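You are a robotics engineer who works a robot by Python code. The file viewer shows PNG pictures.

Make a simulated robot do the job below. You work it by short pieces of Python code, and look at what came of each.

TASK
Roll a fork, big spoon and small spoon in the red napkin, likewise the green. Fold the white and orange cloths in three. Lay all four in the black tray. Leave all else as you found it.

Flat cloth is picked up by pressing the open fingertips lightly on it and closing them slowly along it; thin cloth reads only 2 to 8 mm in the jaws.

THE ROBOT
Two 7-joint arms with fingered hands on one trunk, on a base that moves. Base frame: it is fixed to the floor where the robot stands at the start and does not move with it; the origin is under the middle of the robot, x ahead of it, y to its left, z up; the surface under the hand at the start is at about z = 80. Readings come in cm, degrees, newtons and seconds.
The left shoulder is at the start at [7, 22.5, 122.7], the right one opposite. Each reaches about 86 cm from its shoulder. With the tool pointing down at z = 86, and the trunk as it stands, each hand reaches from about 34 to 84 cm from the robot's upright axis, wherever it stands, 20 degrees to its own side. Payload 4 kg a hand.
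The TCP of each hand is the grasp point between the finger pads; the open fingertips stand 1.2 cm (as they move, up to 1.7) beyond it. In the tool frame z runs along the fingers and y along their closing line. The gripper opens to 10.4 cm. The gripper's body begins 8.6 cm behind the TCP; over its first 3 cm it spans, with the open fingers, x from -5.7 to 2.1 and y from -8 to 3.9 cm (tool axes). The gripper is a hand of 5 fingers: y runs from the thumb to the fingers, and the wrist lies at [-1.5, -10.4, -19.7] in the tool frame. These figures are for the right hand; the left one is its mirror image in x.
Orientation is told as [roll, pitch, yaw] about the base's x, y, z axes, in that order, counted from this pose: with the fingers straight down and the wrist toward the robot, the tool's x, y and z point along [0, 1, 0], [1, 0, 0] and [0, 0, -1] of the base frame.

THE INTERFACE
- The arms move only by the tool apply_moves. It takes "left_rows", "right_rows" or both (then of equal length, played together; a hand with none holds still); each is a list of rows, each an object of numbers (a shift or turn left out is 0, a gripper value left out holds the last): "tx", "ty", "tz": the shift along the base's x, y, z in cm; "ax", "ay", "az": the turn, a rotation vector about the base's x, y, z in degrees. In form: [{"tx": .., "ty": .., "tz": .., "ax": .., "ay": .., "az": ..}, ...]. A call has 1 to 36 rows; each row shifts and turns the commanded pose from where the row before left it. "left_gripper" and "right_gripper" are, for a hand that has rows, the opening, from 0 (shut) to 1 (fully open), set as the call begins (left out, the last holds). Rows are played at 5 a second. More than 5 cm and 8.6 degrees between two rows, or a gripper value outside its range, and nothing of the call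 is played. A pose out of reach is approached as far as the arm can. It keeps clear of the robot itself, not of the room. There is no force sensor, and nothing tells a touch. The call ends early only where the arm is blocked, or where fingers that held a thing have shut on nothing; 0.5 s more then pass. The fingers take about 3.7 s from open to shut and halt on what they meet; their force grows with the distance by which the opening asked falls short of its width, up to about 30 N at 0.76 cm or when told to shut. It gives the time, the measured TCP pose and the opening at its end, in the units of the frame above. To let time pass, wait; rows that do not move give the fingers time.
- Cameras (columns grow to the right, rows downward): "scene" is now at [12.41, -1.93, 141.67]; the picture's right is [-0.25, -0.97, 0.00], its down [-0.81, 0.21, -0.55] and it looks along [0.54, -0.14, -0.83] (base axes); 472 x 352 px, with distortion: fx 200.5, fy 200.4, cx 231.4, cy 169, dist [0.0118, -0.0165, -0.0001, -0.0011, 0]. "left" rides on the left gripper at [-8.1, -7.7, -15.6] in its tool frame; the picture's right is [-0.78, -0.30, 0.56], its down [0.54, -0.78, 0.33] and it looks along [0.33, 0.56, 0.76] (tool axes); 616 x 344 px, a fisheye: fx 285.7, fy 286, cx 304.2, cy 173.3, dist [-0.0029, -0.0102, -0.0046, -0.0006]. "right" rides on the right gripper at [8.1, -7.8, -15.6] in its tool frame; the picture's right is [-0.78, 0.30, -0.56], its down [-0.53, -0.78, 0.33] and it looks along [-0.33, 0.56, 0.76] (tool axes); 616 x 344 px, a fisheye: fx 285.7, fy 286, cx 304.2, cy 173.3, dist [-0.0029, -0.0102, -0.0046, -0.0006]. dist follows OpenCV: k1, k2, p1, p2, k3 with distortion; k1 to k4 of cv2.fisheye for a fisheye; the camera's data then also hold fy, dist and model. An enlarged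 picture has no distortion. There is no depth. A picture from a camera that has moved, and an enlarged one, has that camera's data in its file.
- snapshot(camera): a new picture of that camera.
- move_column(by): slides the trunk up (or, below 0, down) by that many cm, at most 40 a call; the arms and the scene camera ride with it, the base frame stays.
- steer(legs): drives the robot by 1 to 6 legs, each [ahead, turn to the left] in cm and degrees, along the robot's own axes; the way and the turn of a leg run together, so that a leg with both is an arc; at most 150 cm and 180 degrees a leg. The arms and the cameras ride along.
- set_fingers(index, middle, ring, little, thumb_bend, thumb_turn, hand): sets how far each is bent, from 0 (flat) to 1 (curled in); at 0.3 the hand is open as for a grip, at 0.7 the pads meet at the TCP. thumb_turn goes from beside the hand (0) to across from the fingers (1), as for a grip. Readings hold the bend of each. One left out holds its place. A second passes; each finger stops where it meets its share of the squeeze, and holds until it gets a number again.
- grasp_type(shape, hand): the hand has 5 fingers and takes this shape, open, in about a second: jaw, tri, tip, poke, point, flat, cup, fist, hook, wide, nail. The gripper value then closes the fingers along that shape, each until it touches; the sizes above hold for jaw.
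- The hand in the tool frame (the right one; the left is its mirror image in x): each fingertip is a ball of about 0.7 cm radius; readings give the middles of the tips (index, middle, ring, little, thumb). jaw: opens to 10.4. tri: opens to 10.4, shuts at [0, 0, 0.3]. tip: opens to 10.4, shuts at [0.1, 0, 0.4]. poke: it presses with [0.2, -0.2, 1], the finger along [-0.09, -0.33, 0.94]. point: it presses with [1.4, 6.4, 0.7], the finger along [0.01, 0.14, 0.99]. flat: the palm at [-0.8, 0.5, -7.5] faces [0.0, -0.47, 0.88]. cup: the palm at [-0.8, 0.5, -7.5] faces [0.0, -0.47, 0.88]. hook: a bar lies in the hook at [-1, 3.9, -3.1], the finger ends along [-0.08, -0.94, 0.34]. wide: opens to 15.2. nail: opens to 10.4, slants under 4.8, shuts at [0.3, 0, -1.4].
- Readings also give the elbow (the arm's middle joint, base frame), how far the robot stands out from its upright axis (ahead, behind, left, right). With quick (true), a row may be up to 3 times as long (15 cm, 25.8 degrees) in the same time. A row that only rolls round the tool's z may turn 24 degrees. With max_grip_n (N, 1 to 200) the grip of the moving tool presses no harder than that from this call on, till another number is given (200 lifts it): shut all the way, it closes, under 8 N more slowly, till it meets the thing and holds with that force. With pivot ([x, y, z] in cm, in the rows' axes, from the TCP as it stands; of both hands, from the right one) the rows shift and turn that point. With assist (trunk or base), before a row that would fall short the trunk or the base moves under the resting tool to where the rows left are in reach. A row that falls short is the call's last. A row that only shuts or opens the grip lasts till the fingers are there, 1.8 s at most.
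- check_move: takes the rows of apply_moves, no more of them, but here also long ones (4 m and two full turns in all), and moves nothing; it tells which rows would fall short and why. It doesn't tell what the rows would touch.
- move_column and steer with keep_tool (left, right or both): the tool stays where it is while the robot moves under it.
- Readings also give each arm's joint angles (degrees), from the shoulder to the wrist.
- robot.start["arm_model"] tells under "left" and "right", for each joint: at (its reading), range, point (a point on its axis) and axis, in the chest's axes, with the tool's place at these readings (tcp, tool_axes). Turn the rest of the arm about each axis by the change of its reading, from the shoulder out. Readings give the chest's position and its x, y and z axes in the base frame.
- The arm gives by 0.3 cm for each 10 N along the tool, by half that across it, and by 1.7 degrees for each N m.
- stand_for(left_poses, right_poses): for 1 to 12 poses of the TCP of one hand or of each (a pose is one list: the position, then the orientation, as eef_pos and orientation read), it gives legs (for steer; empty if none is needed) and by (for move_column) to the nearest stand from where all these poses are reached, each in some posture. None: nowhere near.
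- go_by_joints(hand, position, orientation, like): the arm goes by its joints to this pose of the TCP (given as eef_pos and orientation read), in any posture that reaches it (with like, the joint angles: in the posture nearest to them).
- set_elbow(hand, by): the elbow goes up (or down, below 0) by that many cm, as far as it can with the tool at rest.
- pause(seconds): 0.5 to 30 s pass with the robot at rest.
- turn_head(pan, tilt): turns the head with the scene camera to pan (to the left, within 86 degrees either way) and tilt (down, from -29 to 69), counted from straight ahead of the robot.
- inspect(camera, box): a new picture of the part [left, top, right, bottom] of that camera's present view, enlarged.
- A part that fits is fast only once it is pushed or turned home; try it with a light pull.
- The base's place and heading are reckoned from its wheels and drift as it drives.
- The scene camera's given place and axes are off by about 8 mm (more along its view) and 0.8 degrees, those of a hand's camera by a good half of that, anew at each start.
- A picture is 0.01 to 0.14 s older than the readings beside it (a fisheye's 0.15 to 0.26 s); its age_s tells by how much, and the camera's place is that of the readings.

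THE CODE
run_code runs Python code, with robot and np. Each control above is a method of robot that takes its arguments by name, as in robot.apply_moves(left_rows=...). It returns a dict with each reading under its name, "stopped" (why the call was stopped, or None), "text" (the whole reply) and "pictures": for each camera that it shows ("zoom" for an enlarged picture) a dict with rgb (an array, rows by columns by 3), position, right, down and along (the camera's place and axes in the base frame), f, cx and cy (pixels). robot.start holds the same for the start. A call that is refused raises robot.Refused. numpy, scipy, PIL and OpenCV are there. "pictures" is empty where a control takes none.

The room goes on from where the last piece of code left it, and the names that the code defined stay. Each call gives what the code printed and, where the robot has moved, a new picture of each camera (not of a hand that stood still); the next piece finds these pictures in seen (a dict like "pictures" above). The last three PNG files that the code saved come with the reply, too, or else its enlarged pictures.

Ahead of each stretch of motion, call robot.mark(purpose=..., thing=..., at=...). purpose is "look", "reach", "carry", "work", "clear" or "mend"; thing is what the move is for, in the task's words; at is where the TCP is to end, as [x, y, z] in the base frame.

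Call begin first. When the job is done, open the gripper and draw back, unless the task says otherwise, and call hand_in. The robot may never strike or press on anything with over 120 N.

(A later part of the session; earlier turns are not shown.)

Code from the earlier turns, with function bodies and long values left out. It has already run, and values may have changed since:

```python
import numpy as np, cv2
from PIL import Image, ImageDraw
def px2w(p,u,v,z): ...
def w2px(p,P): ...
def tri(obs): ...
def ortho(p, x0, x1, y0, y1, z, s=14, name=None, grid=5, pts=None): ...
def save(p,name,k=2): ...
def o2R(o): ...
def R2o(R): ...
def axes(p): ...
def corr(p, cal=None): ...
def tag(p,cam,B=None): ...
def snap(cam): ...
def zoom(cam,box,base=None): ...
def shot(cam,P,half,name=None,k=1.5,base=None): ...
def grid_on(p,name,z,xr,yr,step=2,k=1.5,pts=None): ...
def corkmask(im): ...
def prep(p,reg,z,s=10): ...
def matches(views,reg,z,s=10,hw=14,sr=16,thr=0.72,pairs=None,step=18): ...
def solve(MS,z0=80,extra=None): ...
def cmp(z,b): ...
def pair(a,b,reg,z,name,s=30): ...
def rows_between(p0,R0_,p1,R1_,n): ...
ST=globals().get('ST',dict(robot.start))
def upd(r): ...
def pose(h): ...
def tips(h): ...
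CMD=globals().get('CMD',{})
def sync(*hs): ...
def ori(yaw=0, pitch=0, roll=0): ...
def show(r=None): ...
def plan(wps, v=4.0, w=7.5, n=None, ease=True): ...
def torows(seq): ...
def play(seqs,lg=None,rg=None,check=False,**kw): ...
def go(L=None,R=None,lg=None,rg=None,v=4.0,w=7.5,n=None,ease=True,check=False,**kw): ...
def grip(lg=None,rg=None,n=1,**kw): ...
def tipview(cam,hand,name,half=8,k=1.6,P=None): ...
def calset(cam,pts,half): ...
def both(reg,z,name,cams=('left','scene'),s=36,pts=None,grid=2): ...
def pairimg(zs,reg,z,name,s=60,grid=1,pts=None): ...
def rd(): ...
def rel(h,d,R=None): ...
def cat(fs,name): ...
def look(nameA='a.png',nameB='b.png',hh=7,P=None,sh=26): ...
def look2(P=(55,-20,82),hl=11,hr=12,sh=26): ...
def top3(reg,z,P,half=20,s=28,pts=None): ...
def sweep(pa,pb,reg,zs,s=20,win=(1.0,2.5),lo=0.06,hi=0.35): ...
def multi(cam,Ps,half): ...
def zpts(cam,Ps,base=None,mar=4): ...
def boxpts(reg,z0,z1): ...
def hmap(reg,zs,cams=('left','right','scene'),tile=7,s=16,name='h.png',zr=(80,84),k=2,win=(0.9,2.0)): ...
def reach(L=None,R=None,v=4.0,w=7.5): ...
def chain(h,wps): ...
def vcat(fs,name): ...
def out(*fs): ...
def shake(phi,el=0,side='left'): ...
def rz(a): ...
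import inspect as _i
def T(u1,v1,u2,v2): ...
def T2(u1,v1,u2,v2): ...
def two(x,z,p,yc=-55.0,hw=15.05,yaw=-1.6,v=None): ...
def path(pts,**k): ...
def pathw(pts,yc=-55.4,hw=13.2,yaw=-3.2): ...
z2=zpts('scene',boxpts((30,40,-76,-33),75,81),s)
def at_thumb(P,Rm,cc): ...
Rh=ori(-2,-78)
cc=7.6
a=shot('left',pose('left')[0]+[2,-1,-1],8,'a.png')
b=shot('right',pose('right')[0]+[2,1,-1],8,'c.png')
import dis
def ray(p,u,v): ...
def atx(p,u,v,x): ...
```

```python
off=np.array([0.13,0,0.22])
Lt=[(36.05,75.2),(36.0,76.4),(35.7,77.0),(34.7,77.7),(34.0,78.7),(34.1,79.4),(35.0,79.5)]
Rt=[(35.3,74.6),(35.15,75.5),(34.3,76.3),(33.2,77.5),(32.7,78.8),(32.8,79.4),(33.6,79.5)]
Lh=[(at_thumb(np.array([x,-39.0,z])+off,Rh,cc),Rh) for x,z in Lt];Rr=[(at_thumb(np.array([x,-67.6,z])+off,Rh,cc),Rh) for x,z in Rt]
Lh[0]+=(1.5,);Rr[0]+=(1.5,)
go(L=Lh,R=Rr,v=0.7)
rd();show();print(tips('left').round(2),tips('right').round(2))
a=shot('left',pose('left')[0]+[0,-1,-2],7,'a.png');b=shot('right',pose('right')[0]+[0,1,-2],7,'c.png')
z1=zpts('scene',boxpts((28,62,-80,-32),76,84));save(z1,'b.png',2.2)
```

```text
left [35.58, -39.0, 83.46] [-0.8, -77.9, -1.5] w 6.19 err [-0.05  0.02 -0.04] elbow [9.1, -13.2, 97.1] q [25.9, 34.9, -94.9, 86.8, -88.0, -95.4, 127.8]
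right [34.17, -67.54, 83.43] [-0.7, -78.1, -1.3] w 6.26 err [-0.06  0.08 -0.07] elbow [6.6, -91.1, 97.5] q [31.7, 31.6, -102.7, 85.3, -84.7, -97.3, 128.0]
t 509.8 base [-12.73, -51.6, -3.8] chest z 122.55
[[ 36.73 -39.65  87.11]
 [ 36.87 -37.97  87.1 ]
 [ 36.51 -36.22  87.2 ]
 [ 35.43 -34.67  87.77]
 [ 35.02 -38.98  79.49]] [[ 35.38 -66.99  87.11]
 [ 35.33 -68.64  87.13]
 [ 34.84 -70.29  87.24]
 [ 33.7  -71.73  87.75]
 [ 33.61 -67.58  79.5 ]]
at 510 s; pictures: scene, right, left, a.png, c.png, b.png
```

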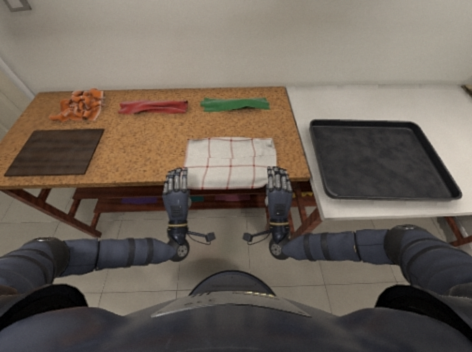

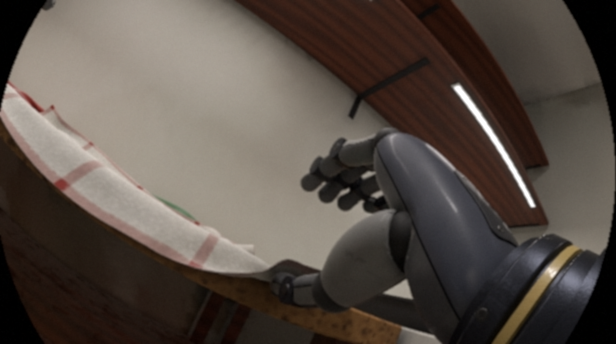

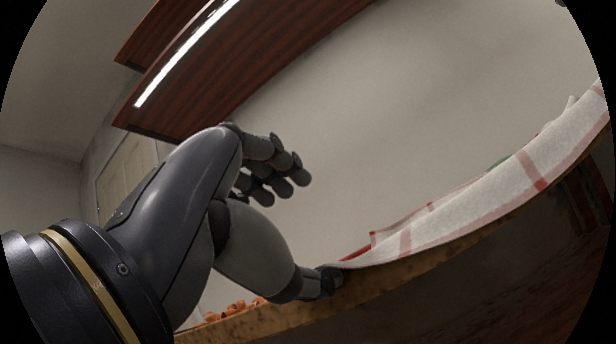

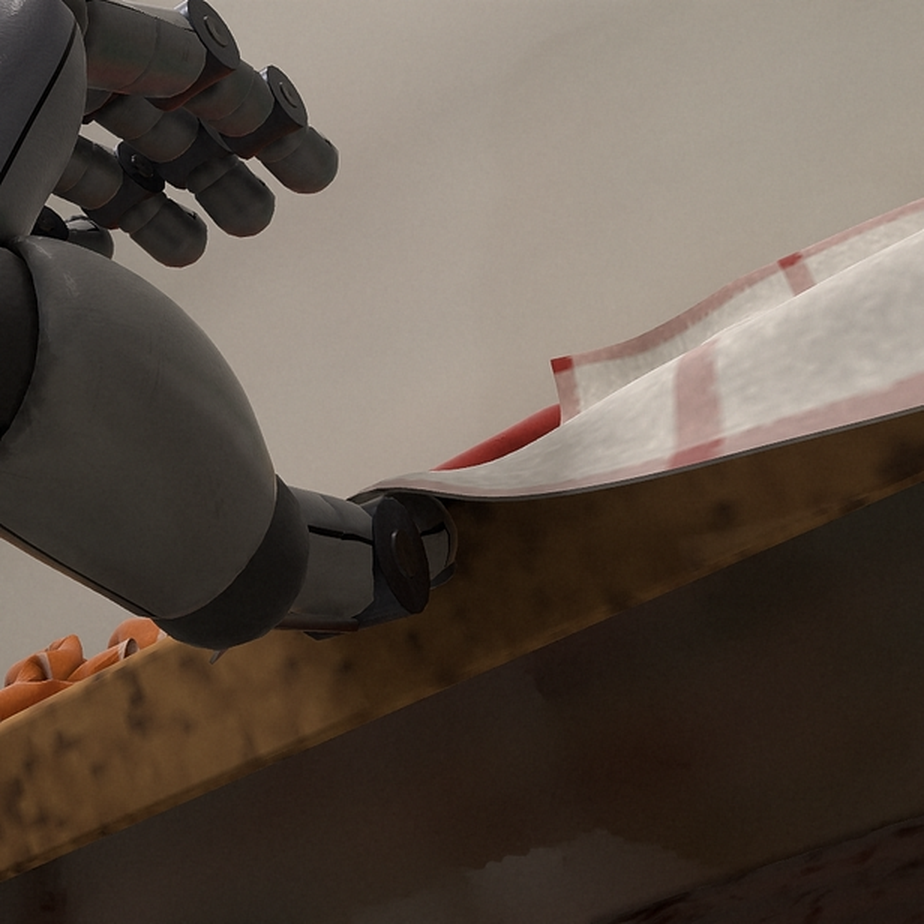

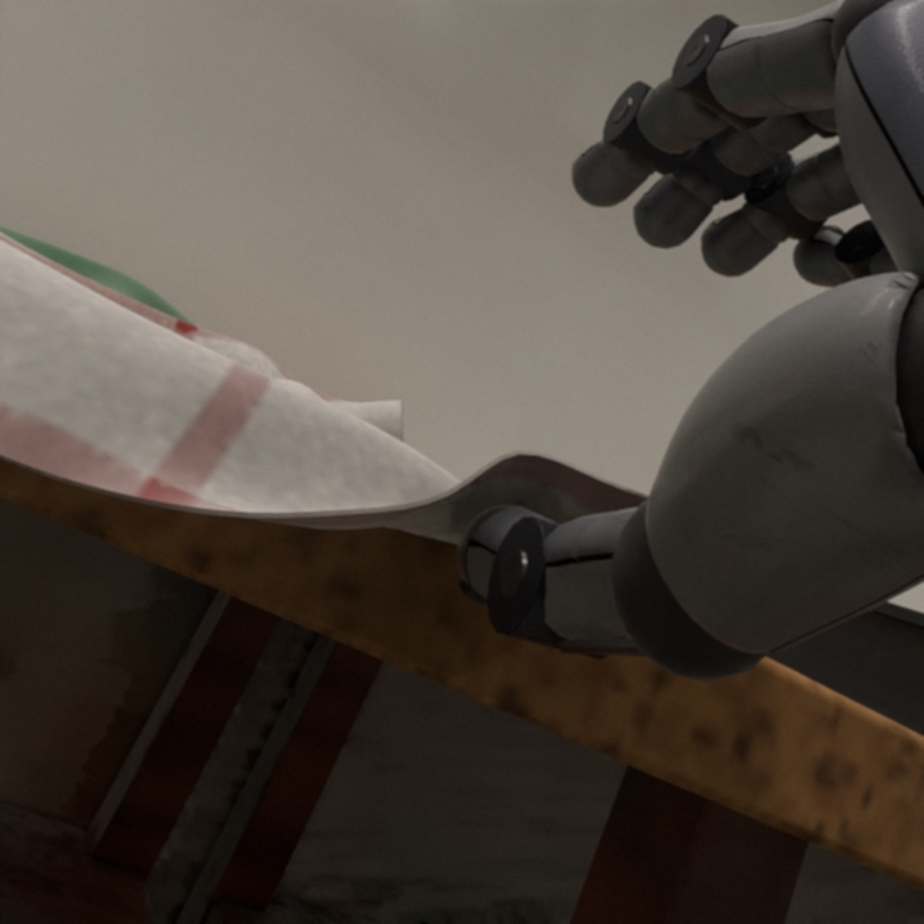

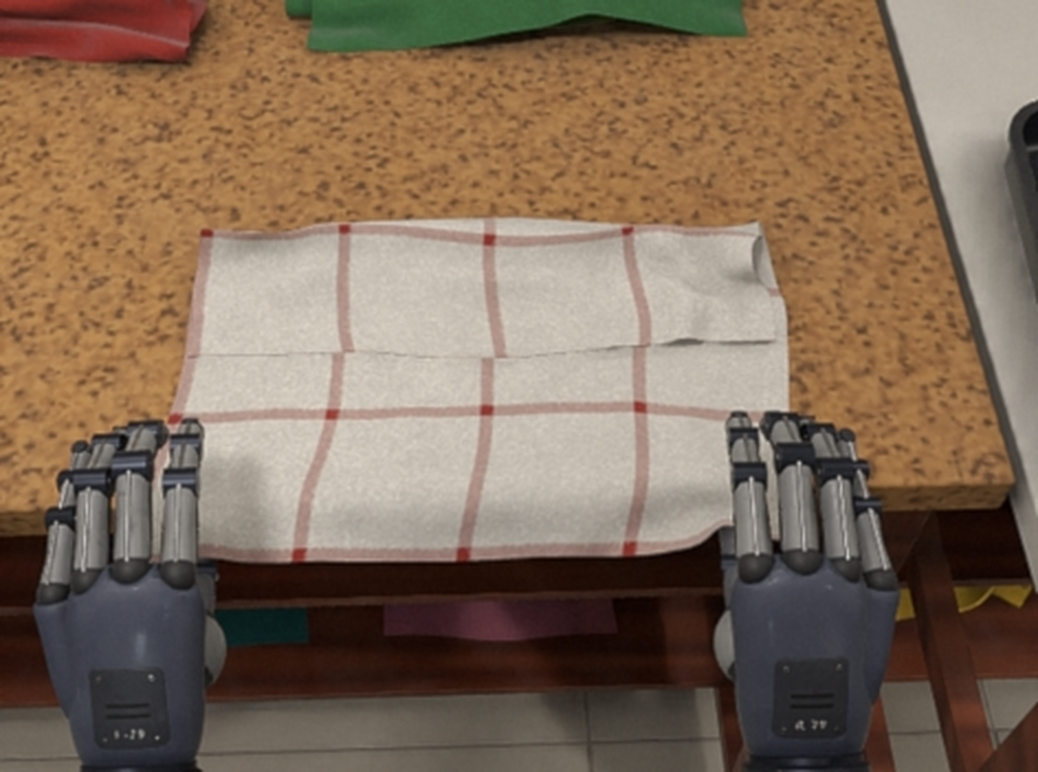

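```python
d=np.array([-0.55,0,-2.8])
go(L=[(CMD['left'][0]+d,Rh)],R=[(CMD['right'][0]+d,Rh)],lg=0,rg=0,n=11,ease=False,max_grip_n=14)
print(ST['left_fingertips'],ST['right_fingertips']);show()
rd()
a=shot('left',pose('left')[0],6);b=shot('right',pose('right')[0],6);cat([Image.fromarray(a['rgb']),Image.fromarray(b['rgb'])],'c.png')
```

```text
[[-0.64, 0.29, 0.43], [1.12, 0.16, 0.51], [2.82, 0.31, 0.04], [4.35, 0.19, -1.21], [-0.03, -1.07, 0.44]] [[0.55, 0.23, 0.38], [-1.08, 0.22, 0.54], [-2.71, 0.07, 0.16], [-4.3, 0.69, -1.15], [-0.03, -0.96, 0.43]]
left [35.03, -38.97, 80.68] [-1.0, -77.9, -1.4] w 0.0 err [-0.05  0.05 -0.02] elbow [8.4, -14.7, 95.9] q [23.9, 31.9, -94.9, 79.9, -88.9, -96.6, 131.7]
right [33.59, -67.59, 80.7] [-0.6, -78.1, -1.4] w 0.0 err [-0.09  0.03  0.  ] elbow [6.0, -89.7, 96.3] q [29.2, 28.9, -102.6, 78.5, -85.4, -98.3, 131.8]
t 512.6 base [-12.73, -51.6, -3.8] chest z 122.55
at 514 s; pictures: scene, right, left, c.png
```

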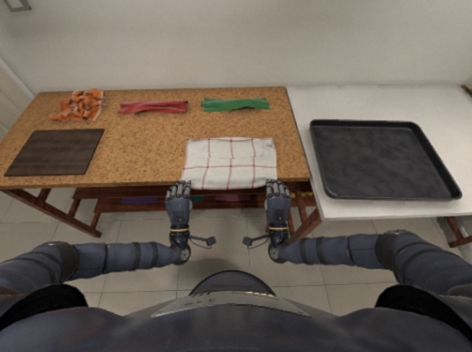

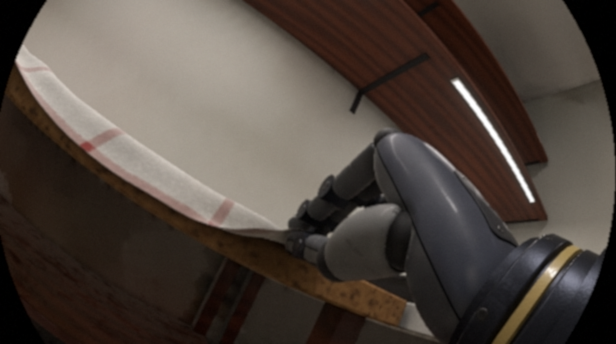

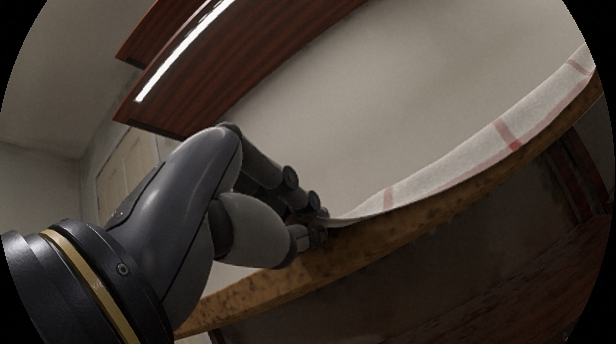

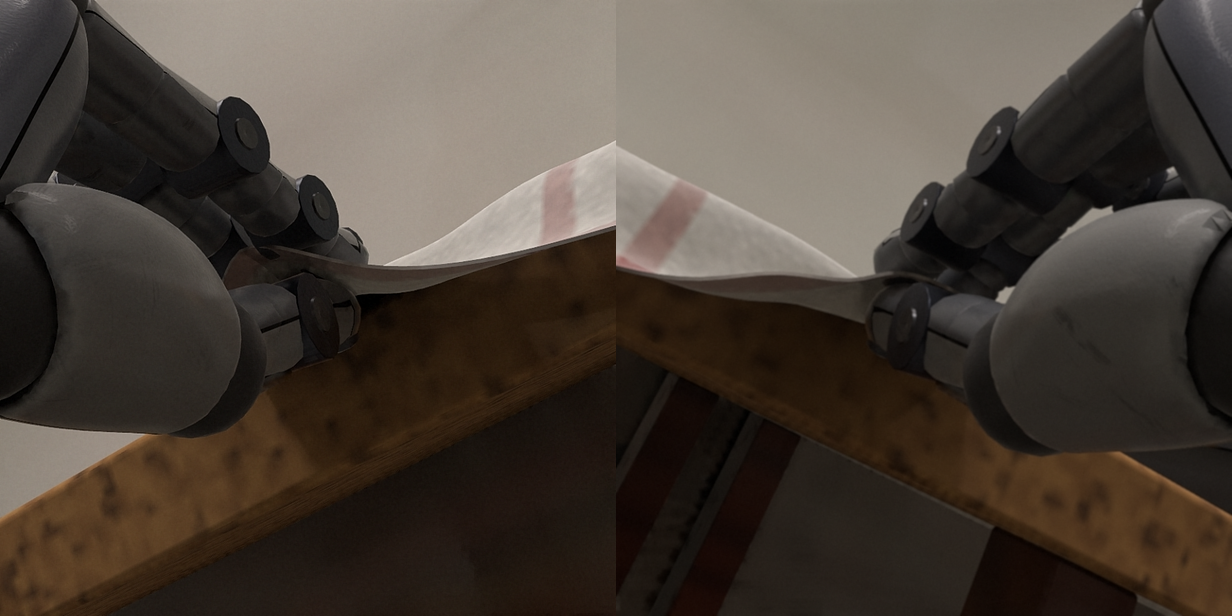

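```python
L,R=path([(24.3,84.5,-45)],yc=-52.7,hw=14.35,yaw=-2.0)
robot.mark(purpose="work",thing="white cloth",at=list(L[-1][0]))
go(L=L,R=R,v=1.6,w=5)
rd();show()
z1=zpts('scene',boxpts((20,52,-80,-30),78,84));save(z1,'b.png',2.2)
ortho(z1,22,52,-80,-30,80.4,s=20,name='a.png',grid=2)
```

```text
left [24.73, -38.32, 84.47] [0.2, -45.2, -2.0] w 0.0 err [-0.07  0.04 -0.03] elbow [4.8, -6.6, 100.6] q [19.4, 48.8, -95.8, 124.9, -66.5, -89.9, 104.5]
right [23.72, -66.98, 84.5] [0.2, -45.1, -2.3] w 0.0 err [-0.08  0.06  0.  ] elbow [2.2, -97.3, 100.5] q [27.4, 45.3, -103.0, 123.9, -63.1, -91.1, 104.8]
t 515.6 base [-12.73, -51.6, -3.8] chest z 122.59
at 516 s; pictures: scene, right, left, b.png, a.png
```

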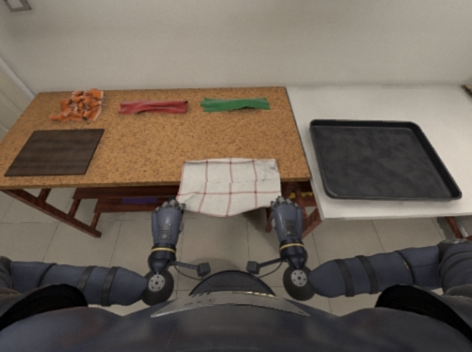

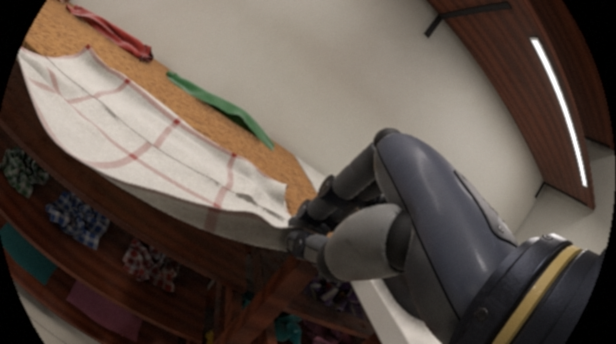

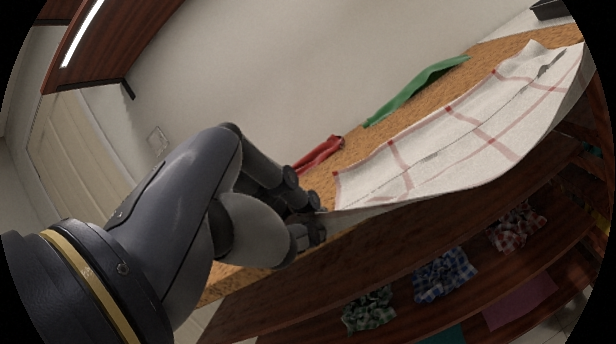

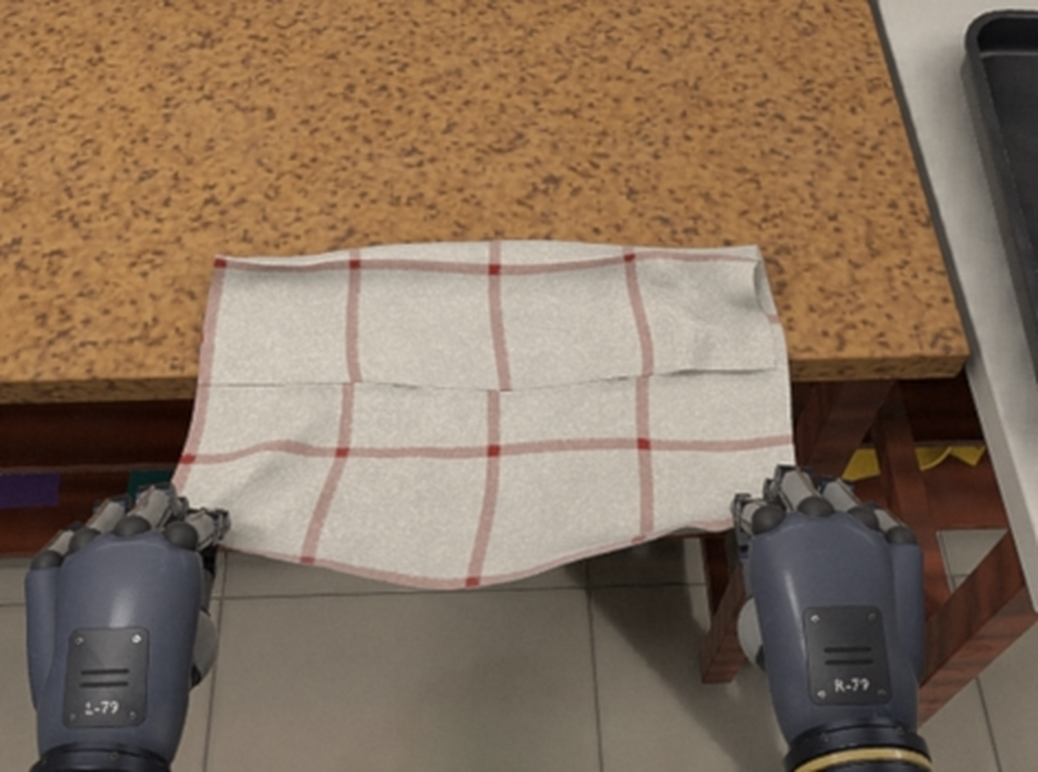

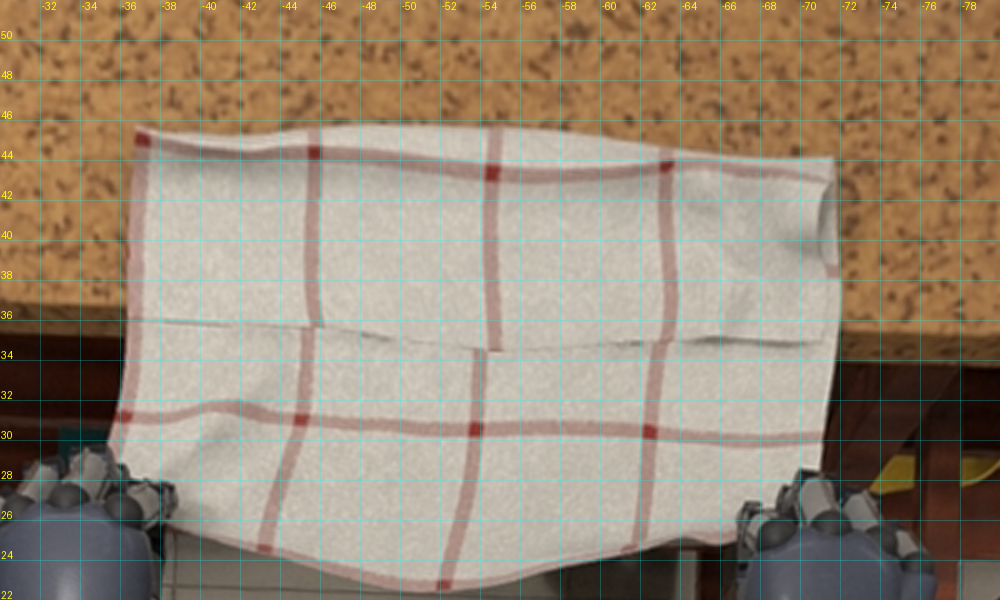

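```python
def P3(x,z,p,yc): return two(x,z,p,yc=yc,hw=14.55,yaw=-2.0)
w_=[P3(23.5,85.0,-42,-52.7),P3(25.8,88.0,-30,-53.0),P3(30.5,89.7,-12,-53.5),P3(35.5,88.8,8,-54.1),P3(39.5,85.8,25,-54.6),P3(41.6,82.9,34,-54.8)]
L=[x[0] for x in w_];R=[x[1] for x in w_]
if reach(L=L,R=R,v=1.6,w=6):
    robot.mark(purpose="work",thing="white cloth",at=list(L[-1][0]))
    go(L=L,R=R,v=1.6,w=6)
    rd();show()
    z1=zpts('scene',boxpts((26,52,-80,-30),78,84));save(z1,'b.png',2.2)
    ortho(z1,26,52,-80,-30,80.6,s=20,name='a.png',grid=2)
    a=shot('left',pose('left')[0]+[-2,-3,-1],9);b=shot('right',pose('right')[0]+[-2,3,-1],9);cat([Image.fromarray(a['rgb']),Image.fromarray(b['rgb'])],'c.png')
```

```text
16 rows ok
left [42.01, -40.26, 82.86] [-0.2, 34.0, -2.2] w 0.0 err [-0.1  -0.   -0.04] elbow [22.1, -17.3, 106.8] q [56.7, 28.4, -67.2, 77.2, 58.6, -86.3, 45.2]
right [41.04, -69.3, 82.88] [0.2, 34.0, -1.9] w 0.0 err [-0.05  0.04 -0.02] elbow [18.8, -89.7, 109.1] q [62.5, 27.2, -75.8, 73.6, 64.5, -81.7, 43.0]
t 519.3 base [-12.73, -51.6, -3.8] chest z 122.62
at 524 s; pictures: scene, right, left, b.png, a.png, c.png
```

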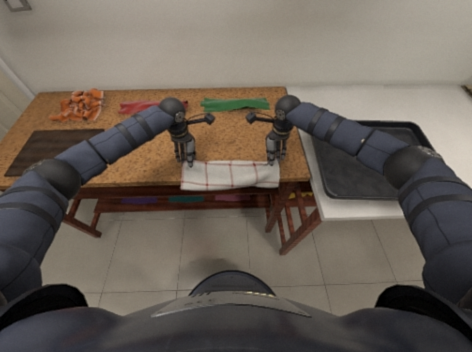

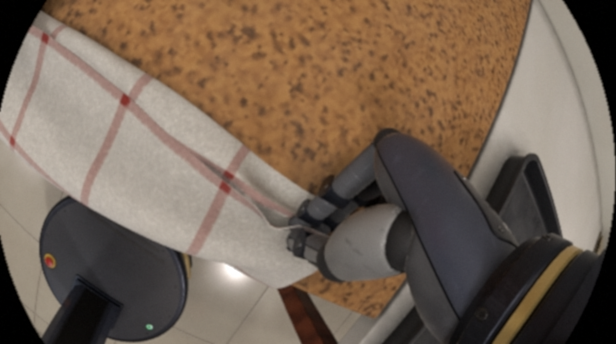

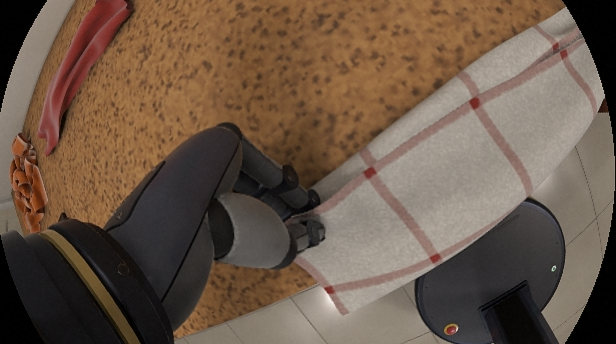

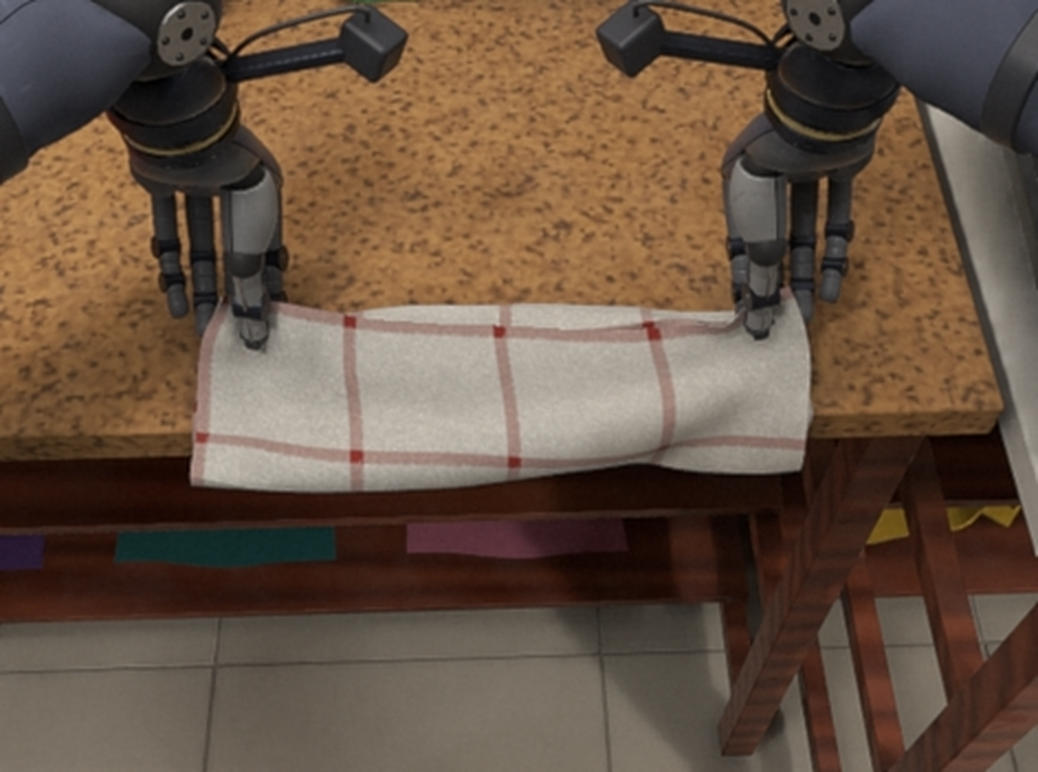

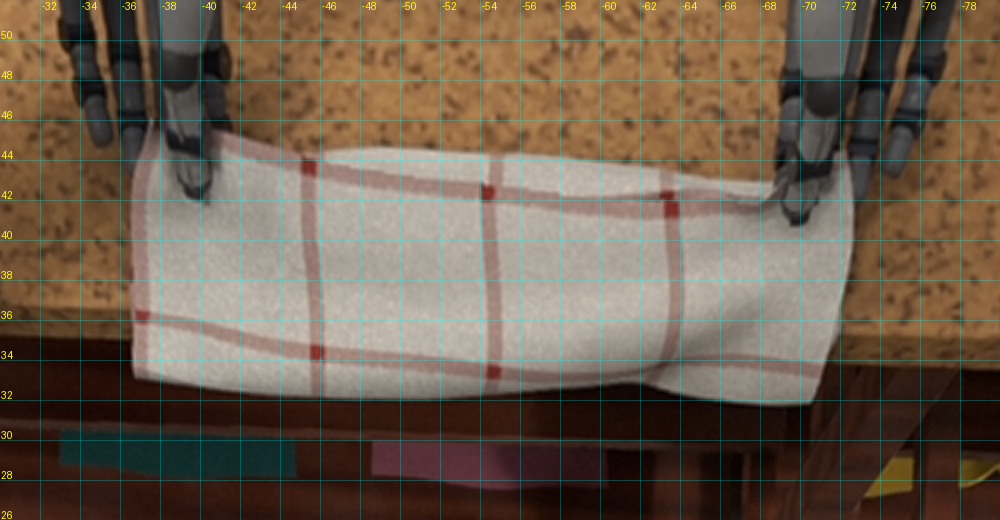

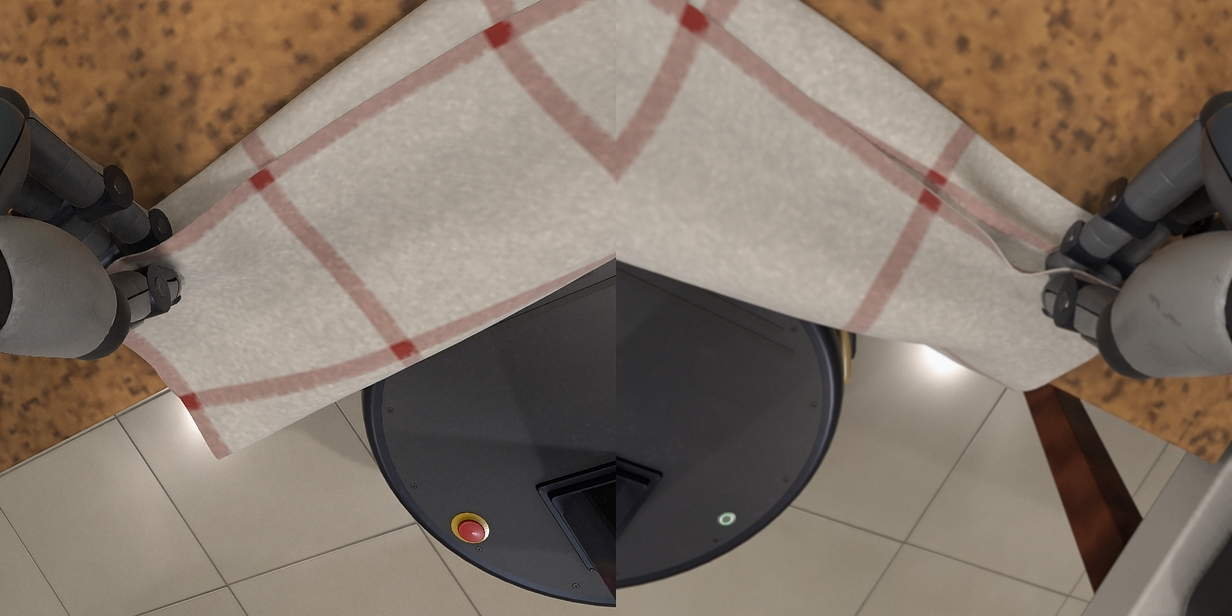

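```python
R34=ori(-2,34)
Lp=CMD['left'][0]+[1.0,-0.1,-0.2];Rp=CMD['right'][0]+[1.6,-0.1,-0.3]
go(L=[(Lp,R34)],R=[(Rp,R34)],v=0.8)
robot.mark(purpose="clear",thing="white cloth",at=list(Lp+[5,0,8]))
go(L=[(Lp+[0.4,0,0.3],R34)],R=[(Rp+[0.4,0,0.3],R34)],lg=0.16,rg=0.16,n=4)
go(L=[(Lp+[3.2,0,0.2],R34,1.2),(Lp+[5,0,4],ori(-2,25)),(Lp+[3,0,11],ori(-2,8))],R=[(Rp+[3.2,0,0.2],R34,1.2),(Rp+[5,0,4],ori(-2,25)),(Rp+[3,0,11],ori(-2,8))],v=2.5)
rd();show()
z1=zpts('scene',boxpts((26,52,-80,-30),78,84));save(z1,'b.png',2.2)
ortho(z1,26,52,-80,-30,80.6,s=20,name='a.png',grid=2)
a=shot('left',np.array([39,-44,81.]),11);b=shot('right',np.array([38,-65,81.]),11);cat([Image.fromarray(a['rgb']),Image.fromarray(b['rgb'])],'c.png')
```

```text
left [46.12, -40.37, 93.73] [0.1, 7.7, -2.0] w 1.73 err [ 0.01 -0.01  0.03] elbow [21.6, -12.9, 110.3] q [62.0, 37.0, -66.0, 100.0, 44.2, -83.7, 57.5]
right [45.64, -69.38, 93.58] [0.0, 7.9, -2.1] w 1.8 err [-0.05  0.06 -0.02] elbow [17.6, -94.1, 112.8] q [68.6, 36.0, -74.2, 95.7, 49.0, -77.7, 56.6]
t 532.2 base [-12.73, -51.6, -3.8] chest z 122.49
at 532 s; pictures: scene, right, left, b.png, a.png, c.png
```

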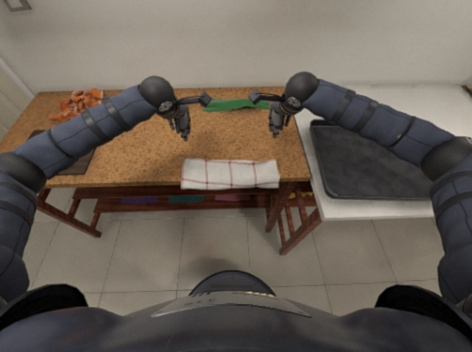

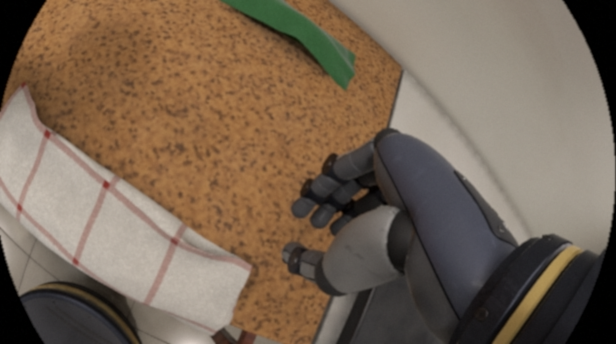

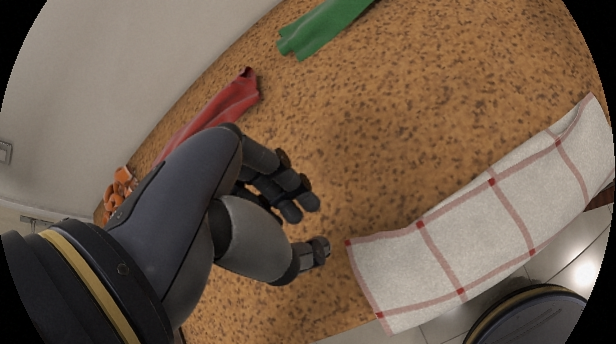

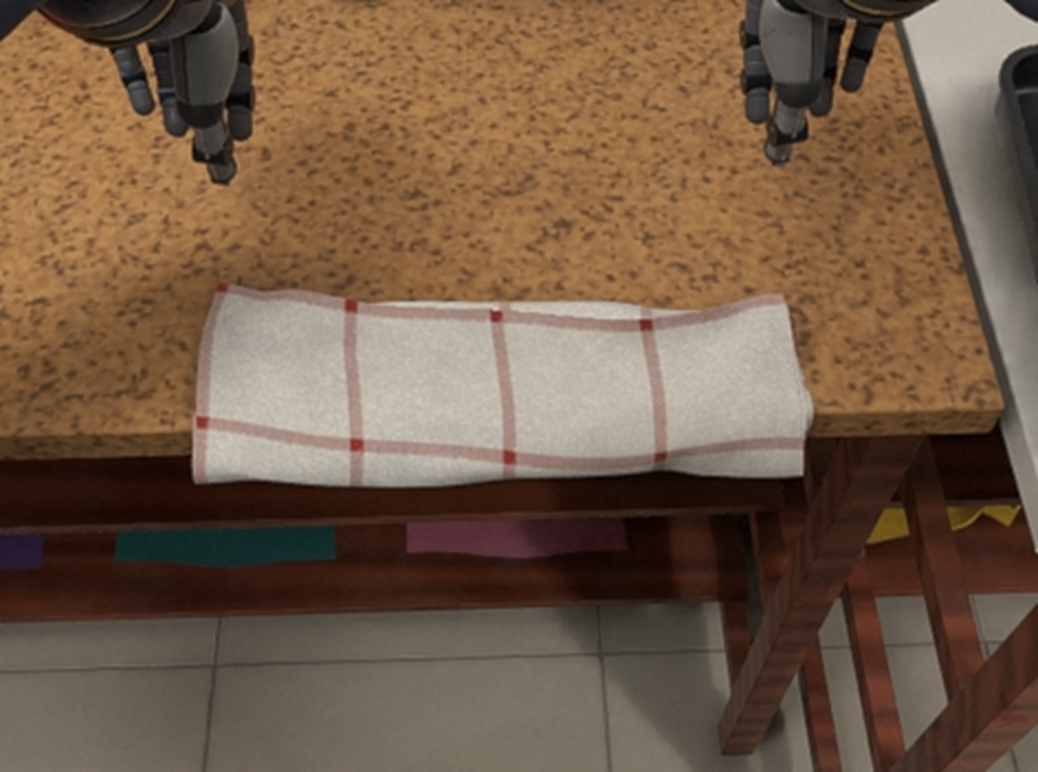

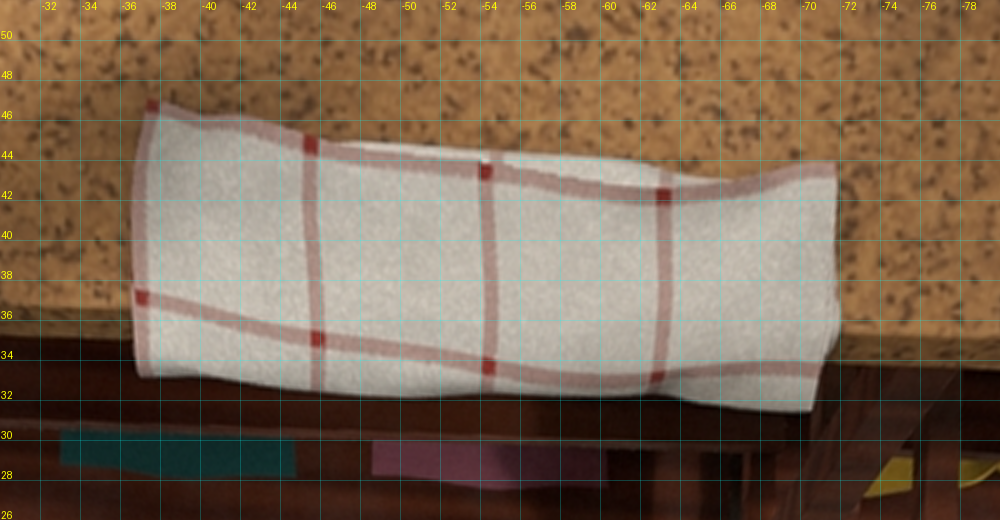

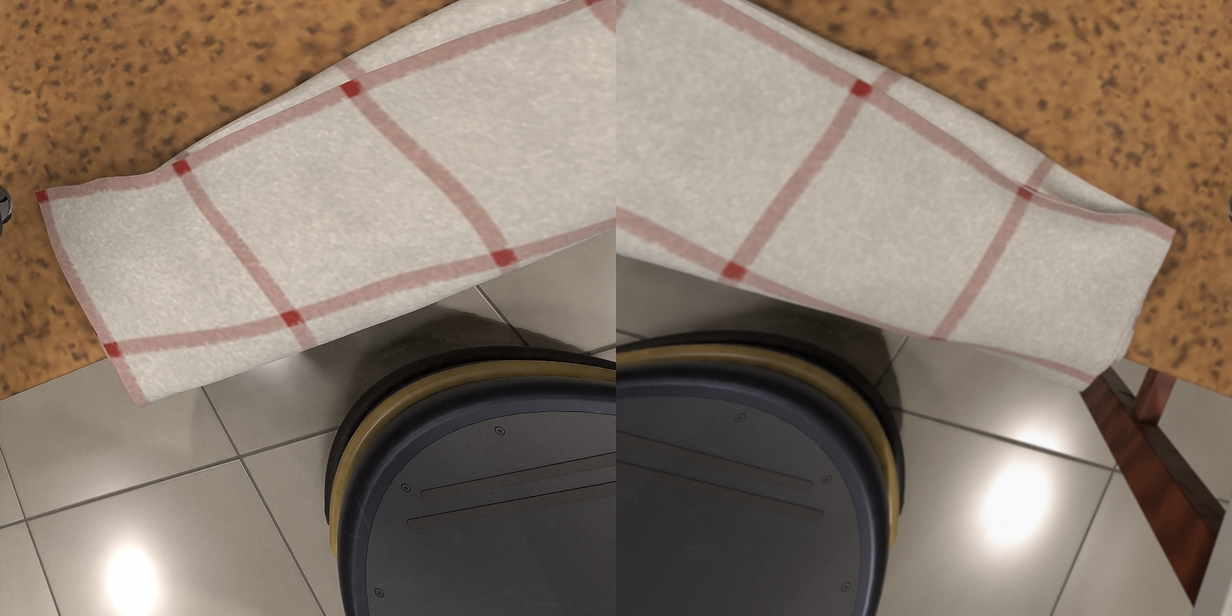

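```python
i0=ortho(z1,26,52,-80,-30,80.6,s=20).astype(float)
upd(robot.pause(seconds=10))
z3=zpts('scene',boxpts((26,52,-80,-30),78,84))
i1=ortho(z3,26,52,-80,-30,80.6,s=20).astype(float)
def shift(i0,i1,sl):
    g0=(i0[...,0]-i0[...,1])[sl].astype(np.float32);g1=(i1[...,0]-i1[...,1])[sl].astype(np.float32)
    return np.round(np.array(cv2.phaseCorrelate(g0,g1,cv2.createHanningWindow(g0.shape[::-1],cv2.CV_32F))[0])/20,3)
print(shift(i0,i1,np.s_[150:390,160:800]),shift(i0,i1,np.s_[0:90,100:900]))
ortho(z3,26,52,-80,-30,80.6,s=20,name='a.png',grid=2)
zo=zpts('scene',boxpts((66,92,-4,28),80,84));save(zo,'b.png',2.0)
print(ST['t'])
```

```text
[ 0.002 -0.088] [-0.046 -0.001]
542.2
at 542 s; pictures: scene, a.png, b.png
```

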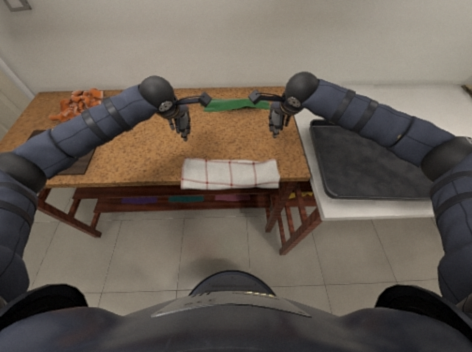

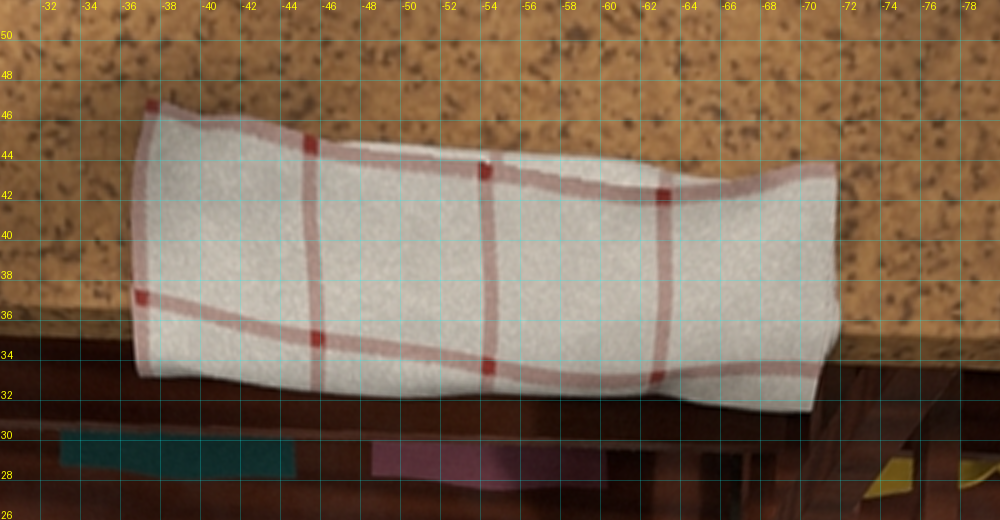

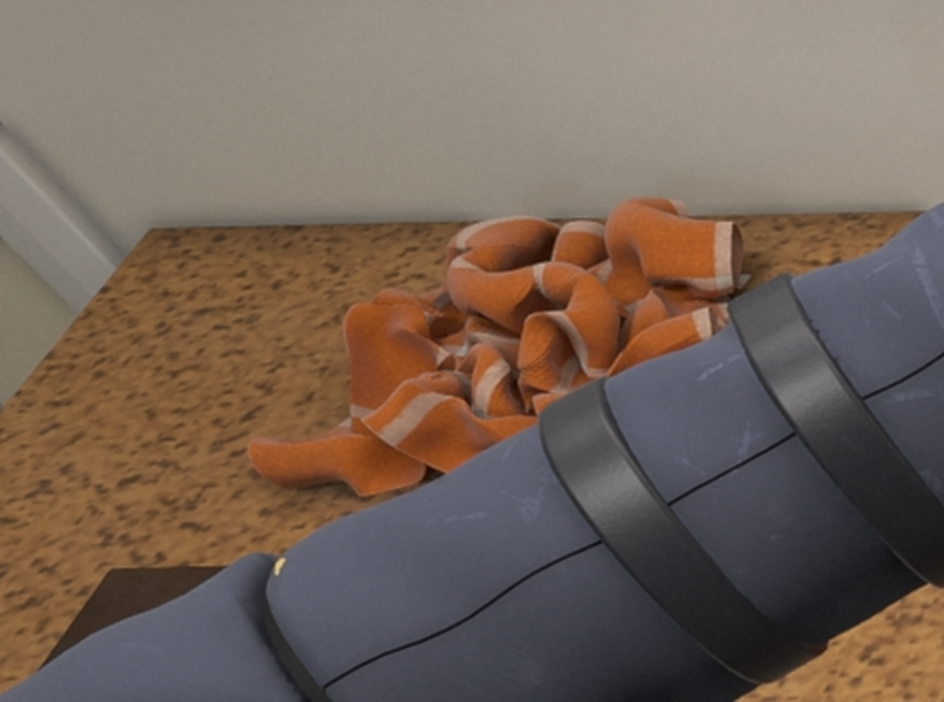

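```python
s=snap('scene');zz=zoom('scene',[0,20,120,250],s);save(zz,'a.png',2.0)
zl=shot('left',np.array([60,80,80.]),60,'b.png',1.5)
print(ST['stands out'])
zt=zpts('scene',boxpts((20,66,-140,-82),80,84),s);save(zt,'c.png',2.0)
```

```text
[65.0, 27.0, 48.0, 48.0]
at 542 s; pictures: a.png, b.png, c.png
```

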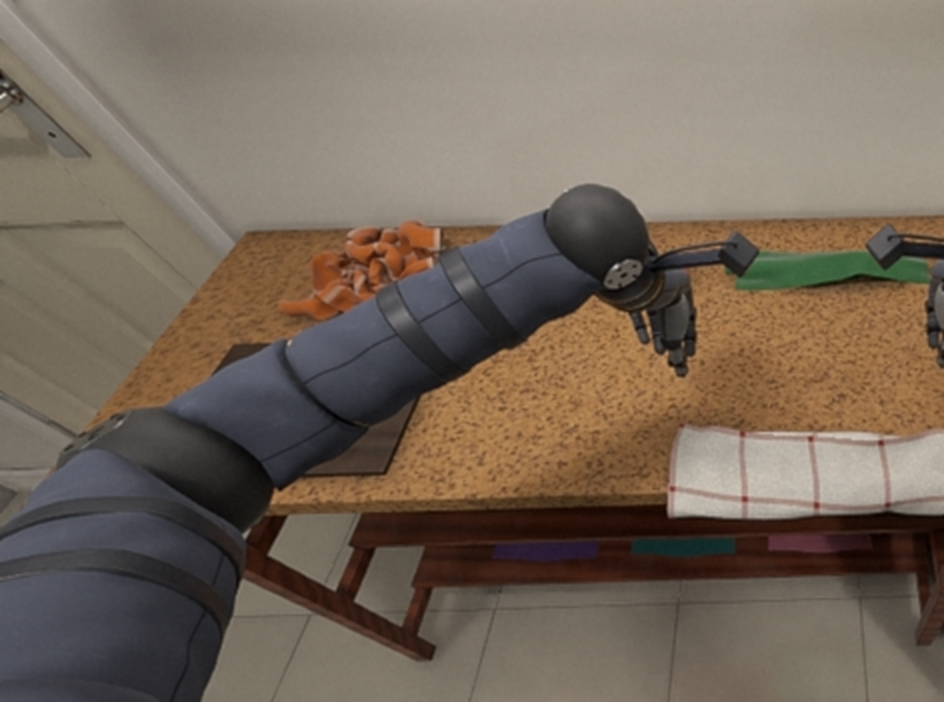

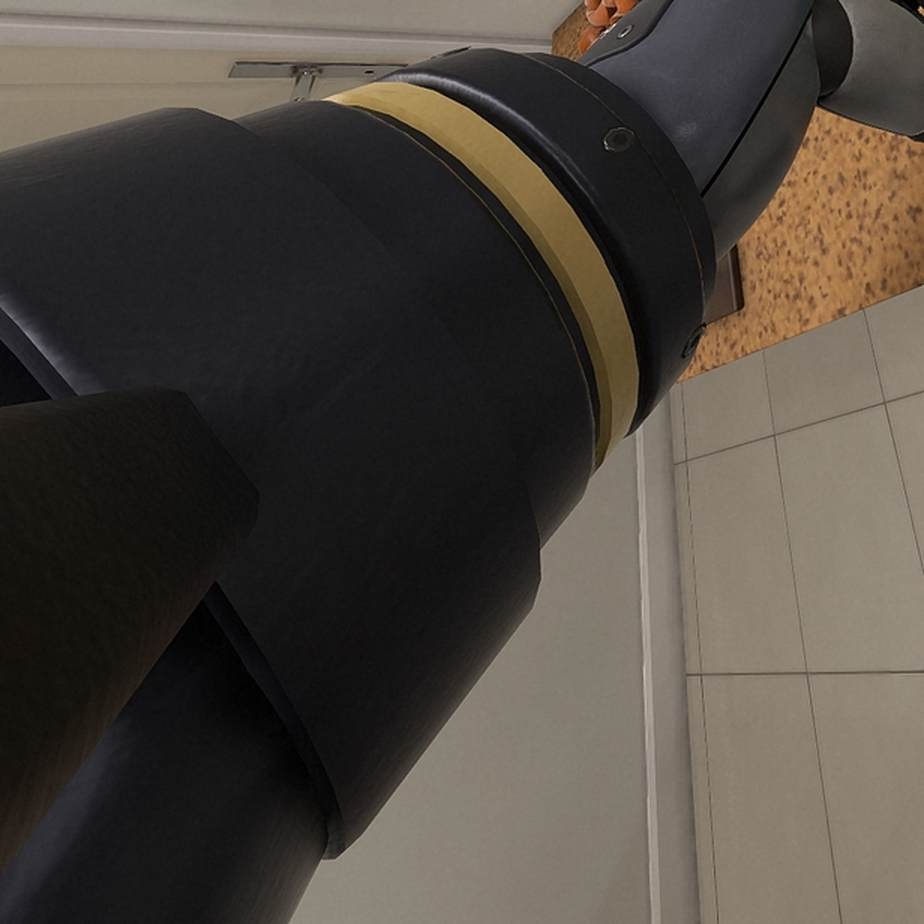

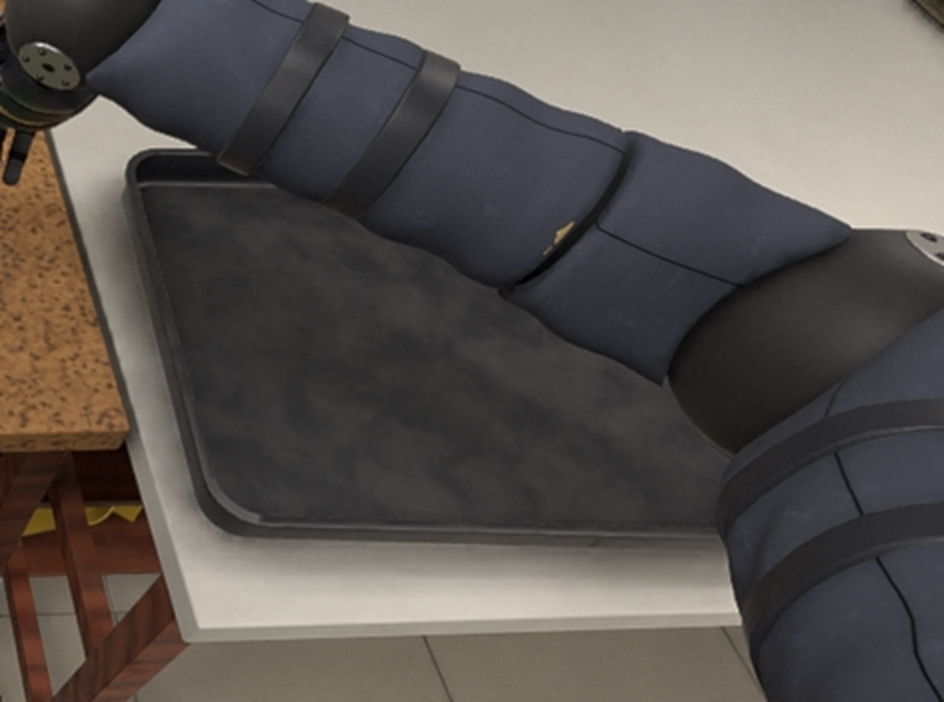

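```python
print([px2w(zl,u/1.5,v/1.5,0).round(1) for u,v in [(672,420),(688,675),(698,900)]])
print([px2w(zz,u/2,v/2,z).round(1) for u,v,z in [(385,473,81.5),(385,478,80.1),(418,398,81.5),(247,232,80.1),(100,410,80.1)]])
```

```text
[array([ 25.1, 168.3,   0. ]), array([-31.6, 169.9,   0. ]), array([-68.1, 172.7,  -0. ])]
[array([41. , -2.3, 81.5]), array([41.2, -1.4, 80.1]), array([52.7, -2.7, 81.5]), array([93.4, 39.1, 80.1]), array([54.8, 40.7, 80.1])]
at 542 s; pictures: none, as the robot has not moved
```

```python
robot.mark(purpose="reach",thing="orange cloth",at=[60,-4,94])
upd(robot.steer(legs=[[0,71.5],[36.8,0],[0,-69.7]]));sync();show()
s=snap('scene')
zo=zpts('scene',boxpts((66,92,-4,28),80,84),s);save(zo,'b.png',2.0)
try: shot('left',np.array([78,12,82.]),14,'a.png')
except Exception as e: print(e)
try: shot('right',np.array([78,12,82.]),14,'c.png')
except Exception as e: print(e)
```

```text
left [58.91, -2.67, 93.65] [0.0, 7.9, 0.9] w 1.73 err [0. 0. 0.] elbow [33.0, 23.4, 110.3] q [61.8, 37.0, -65.8, 99.7, 44.4, -83.7, 57.3]
right [59.9, -31.75, 93.57] [0.0, 7.9, 0.9] w 1.8 err [0. 0. 0.] elbow [33.2, -57.8, 112.8] q [68.4, 36.0, -74.0, 95.6, 49.0, -77.7, 56.4]
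t 550.9 base [0.66, -16.86, -0.9] chest z 122.49
at 551 s; pictures: scene, right, left, b.png, a.png, c.png
```

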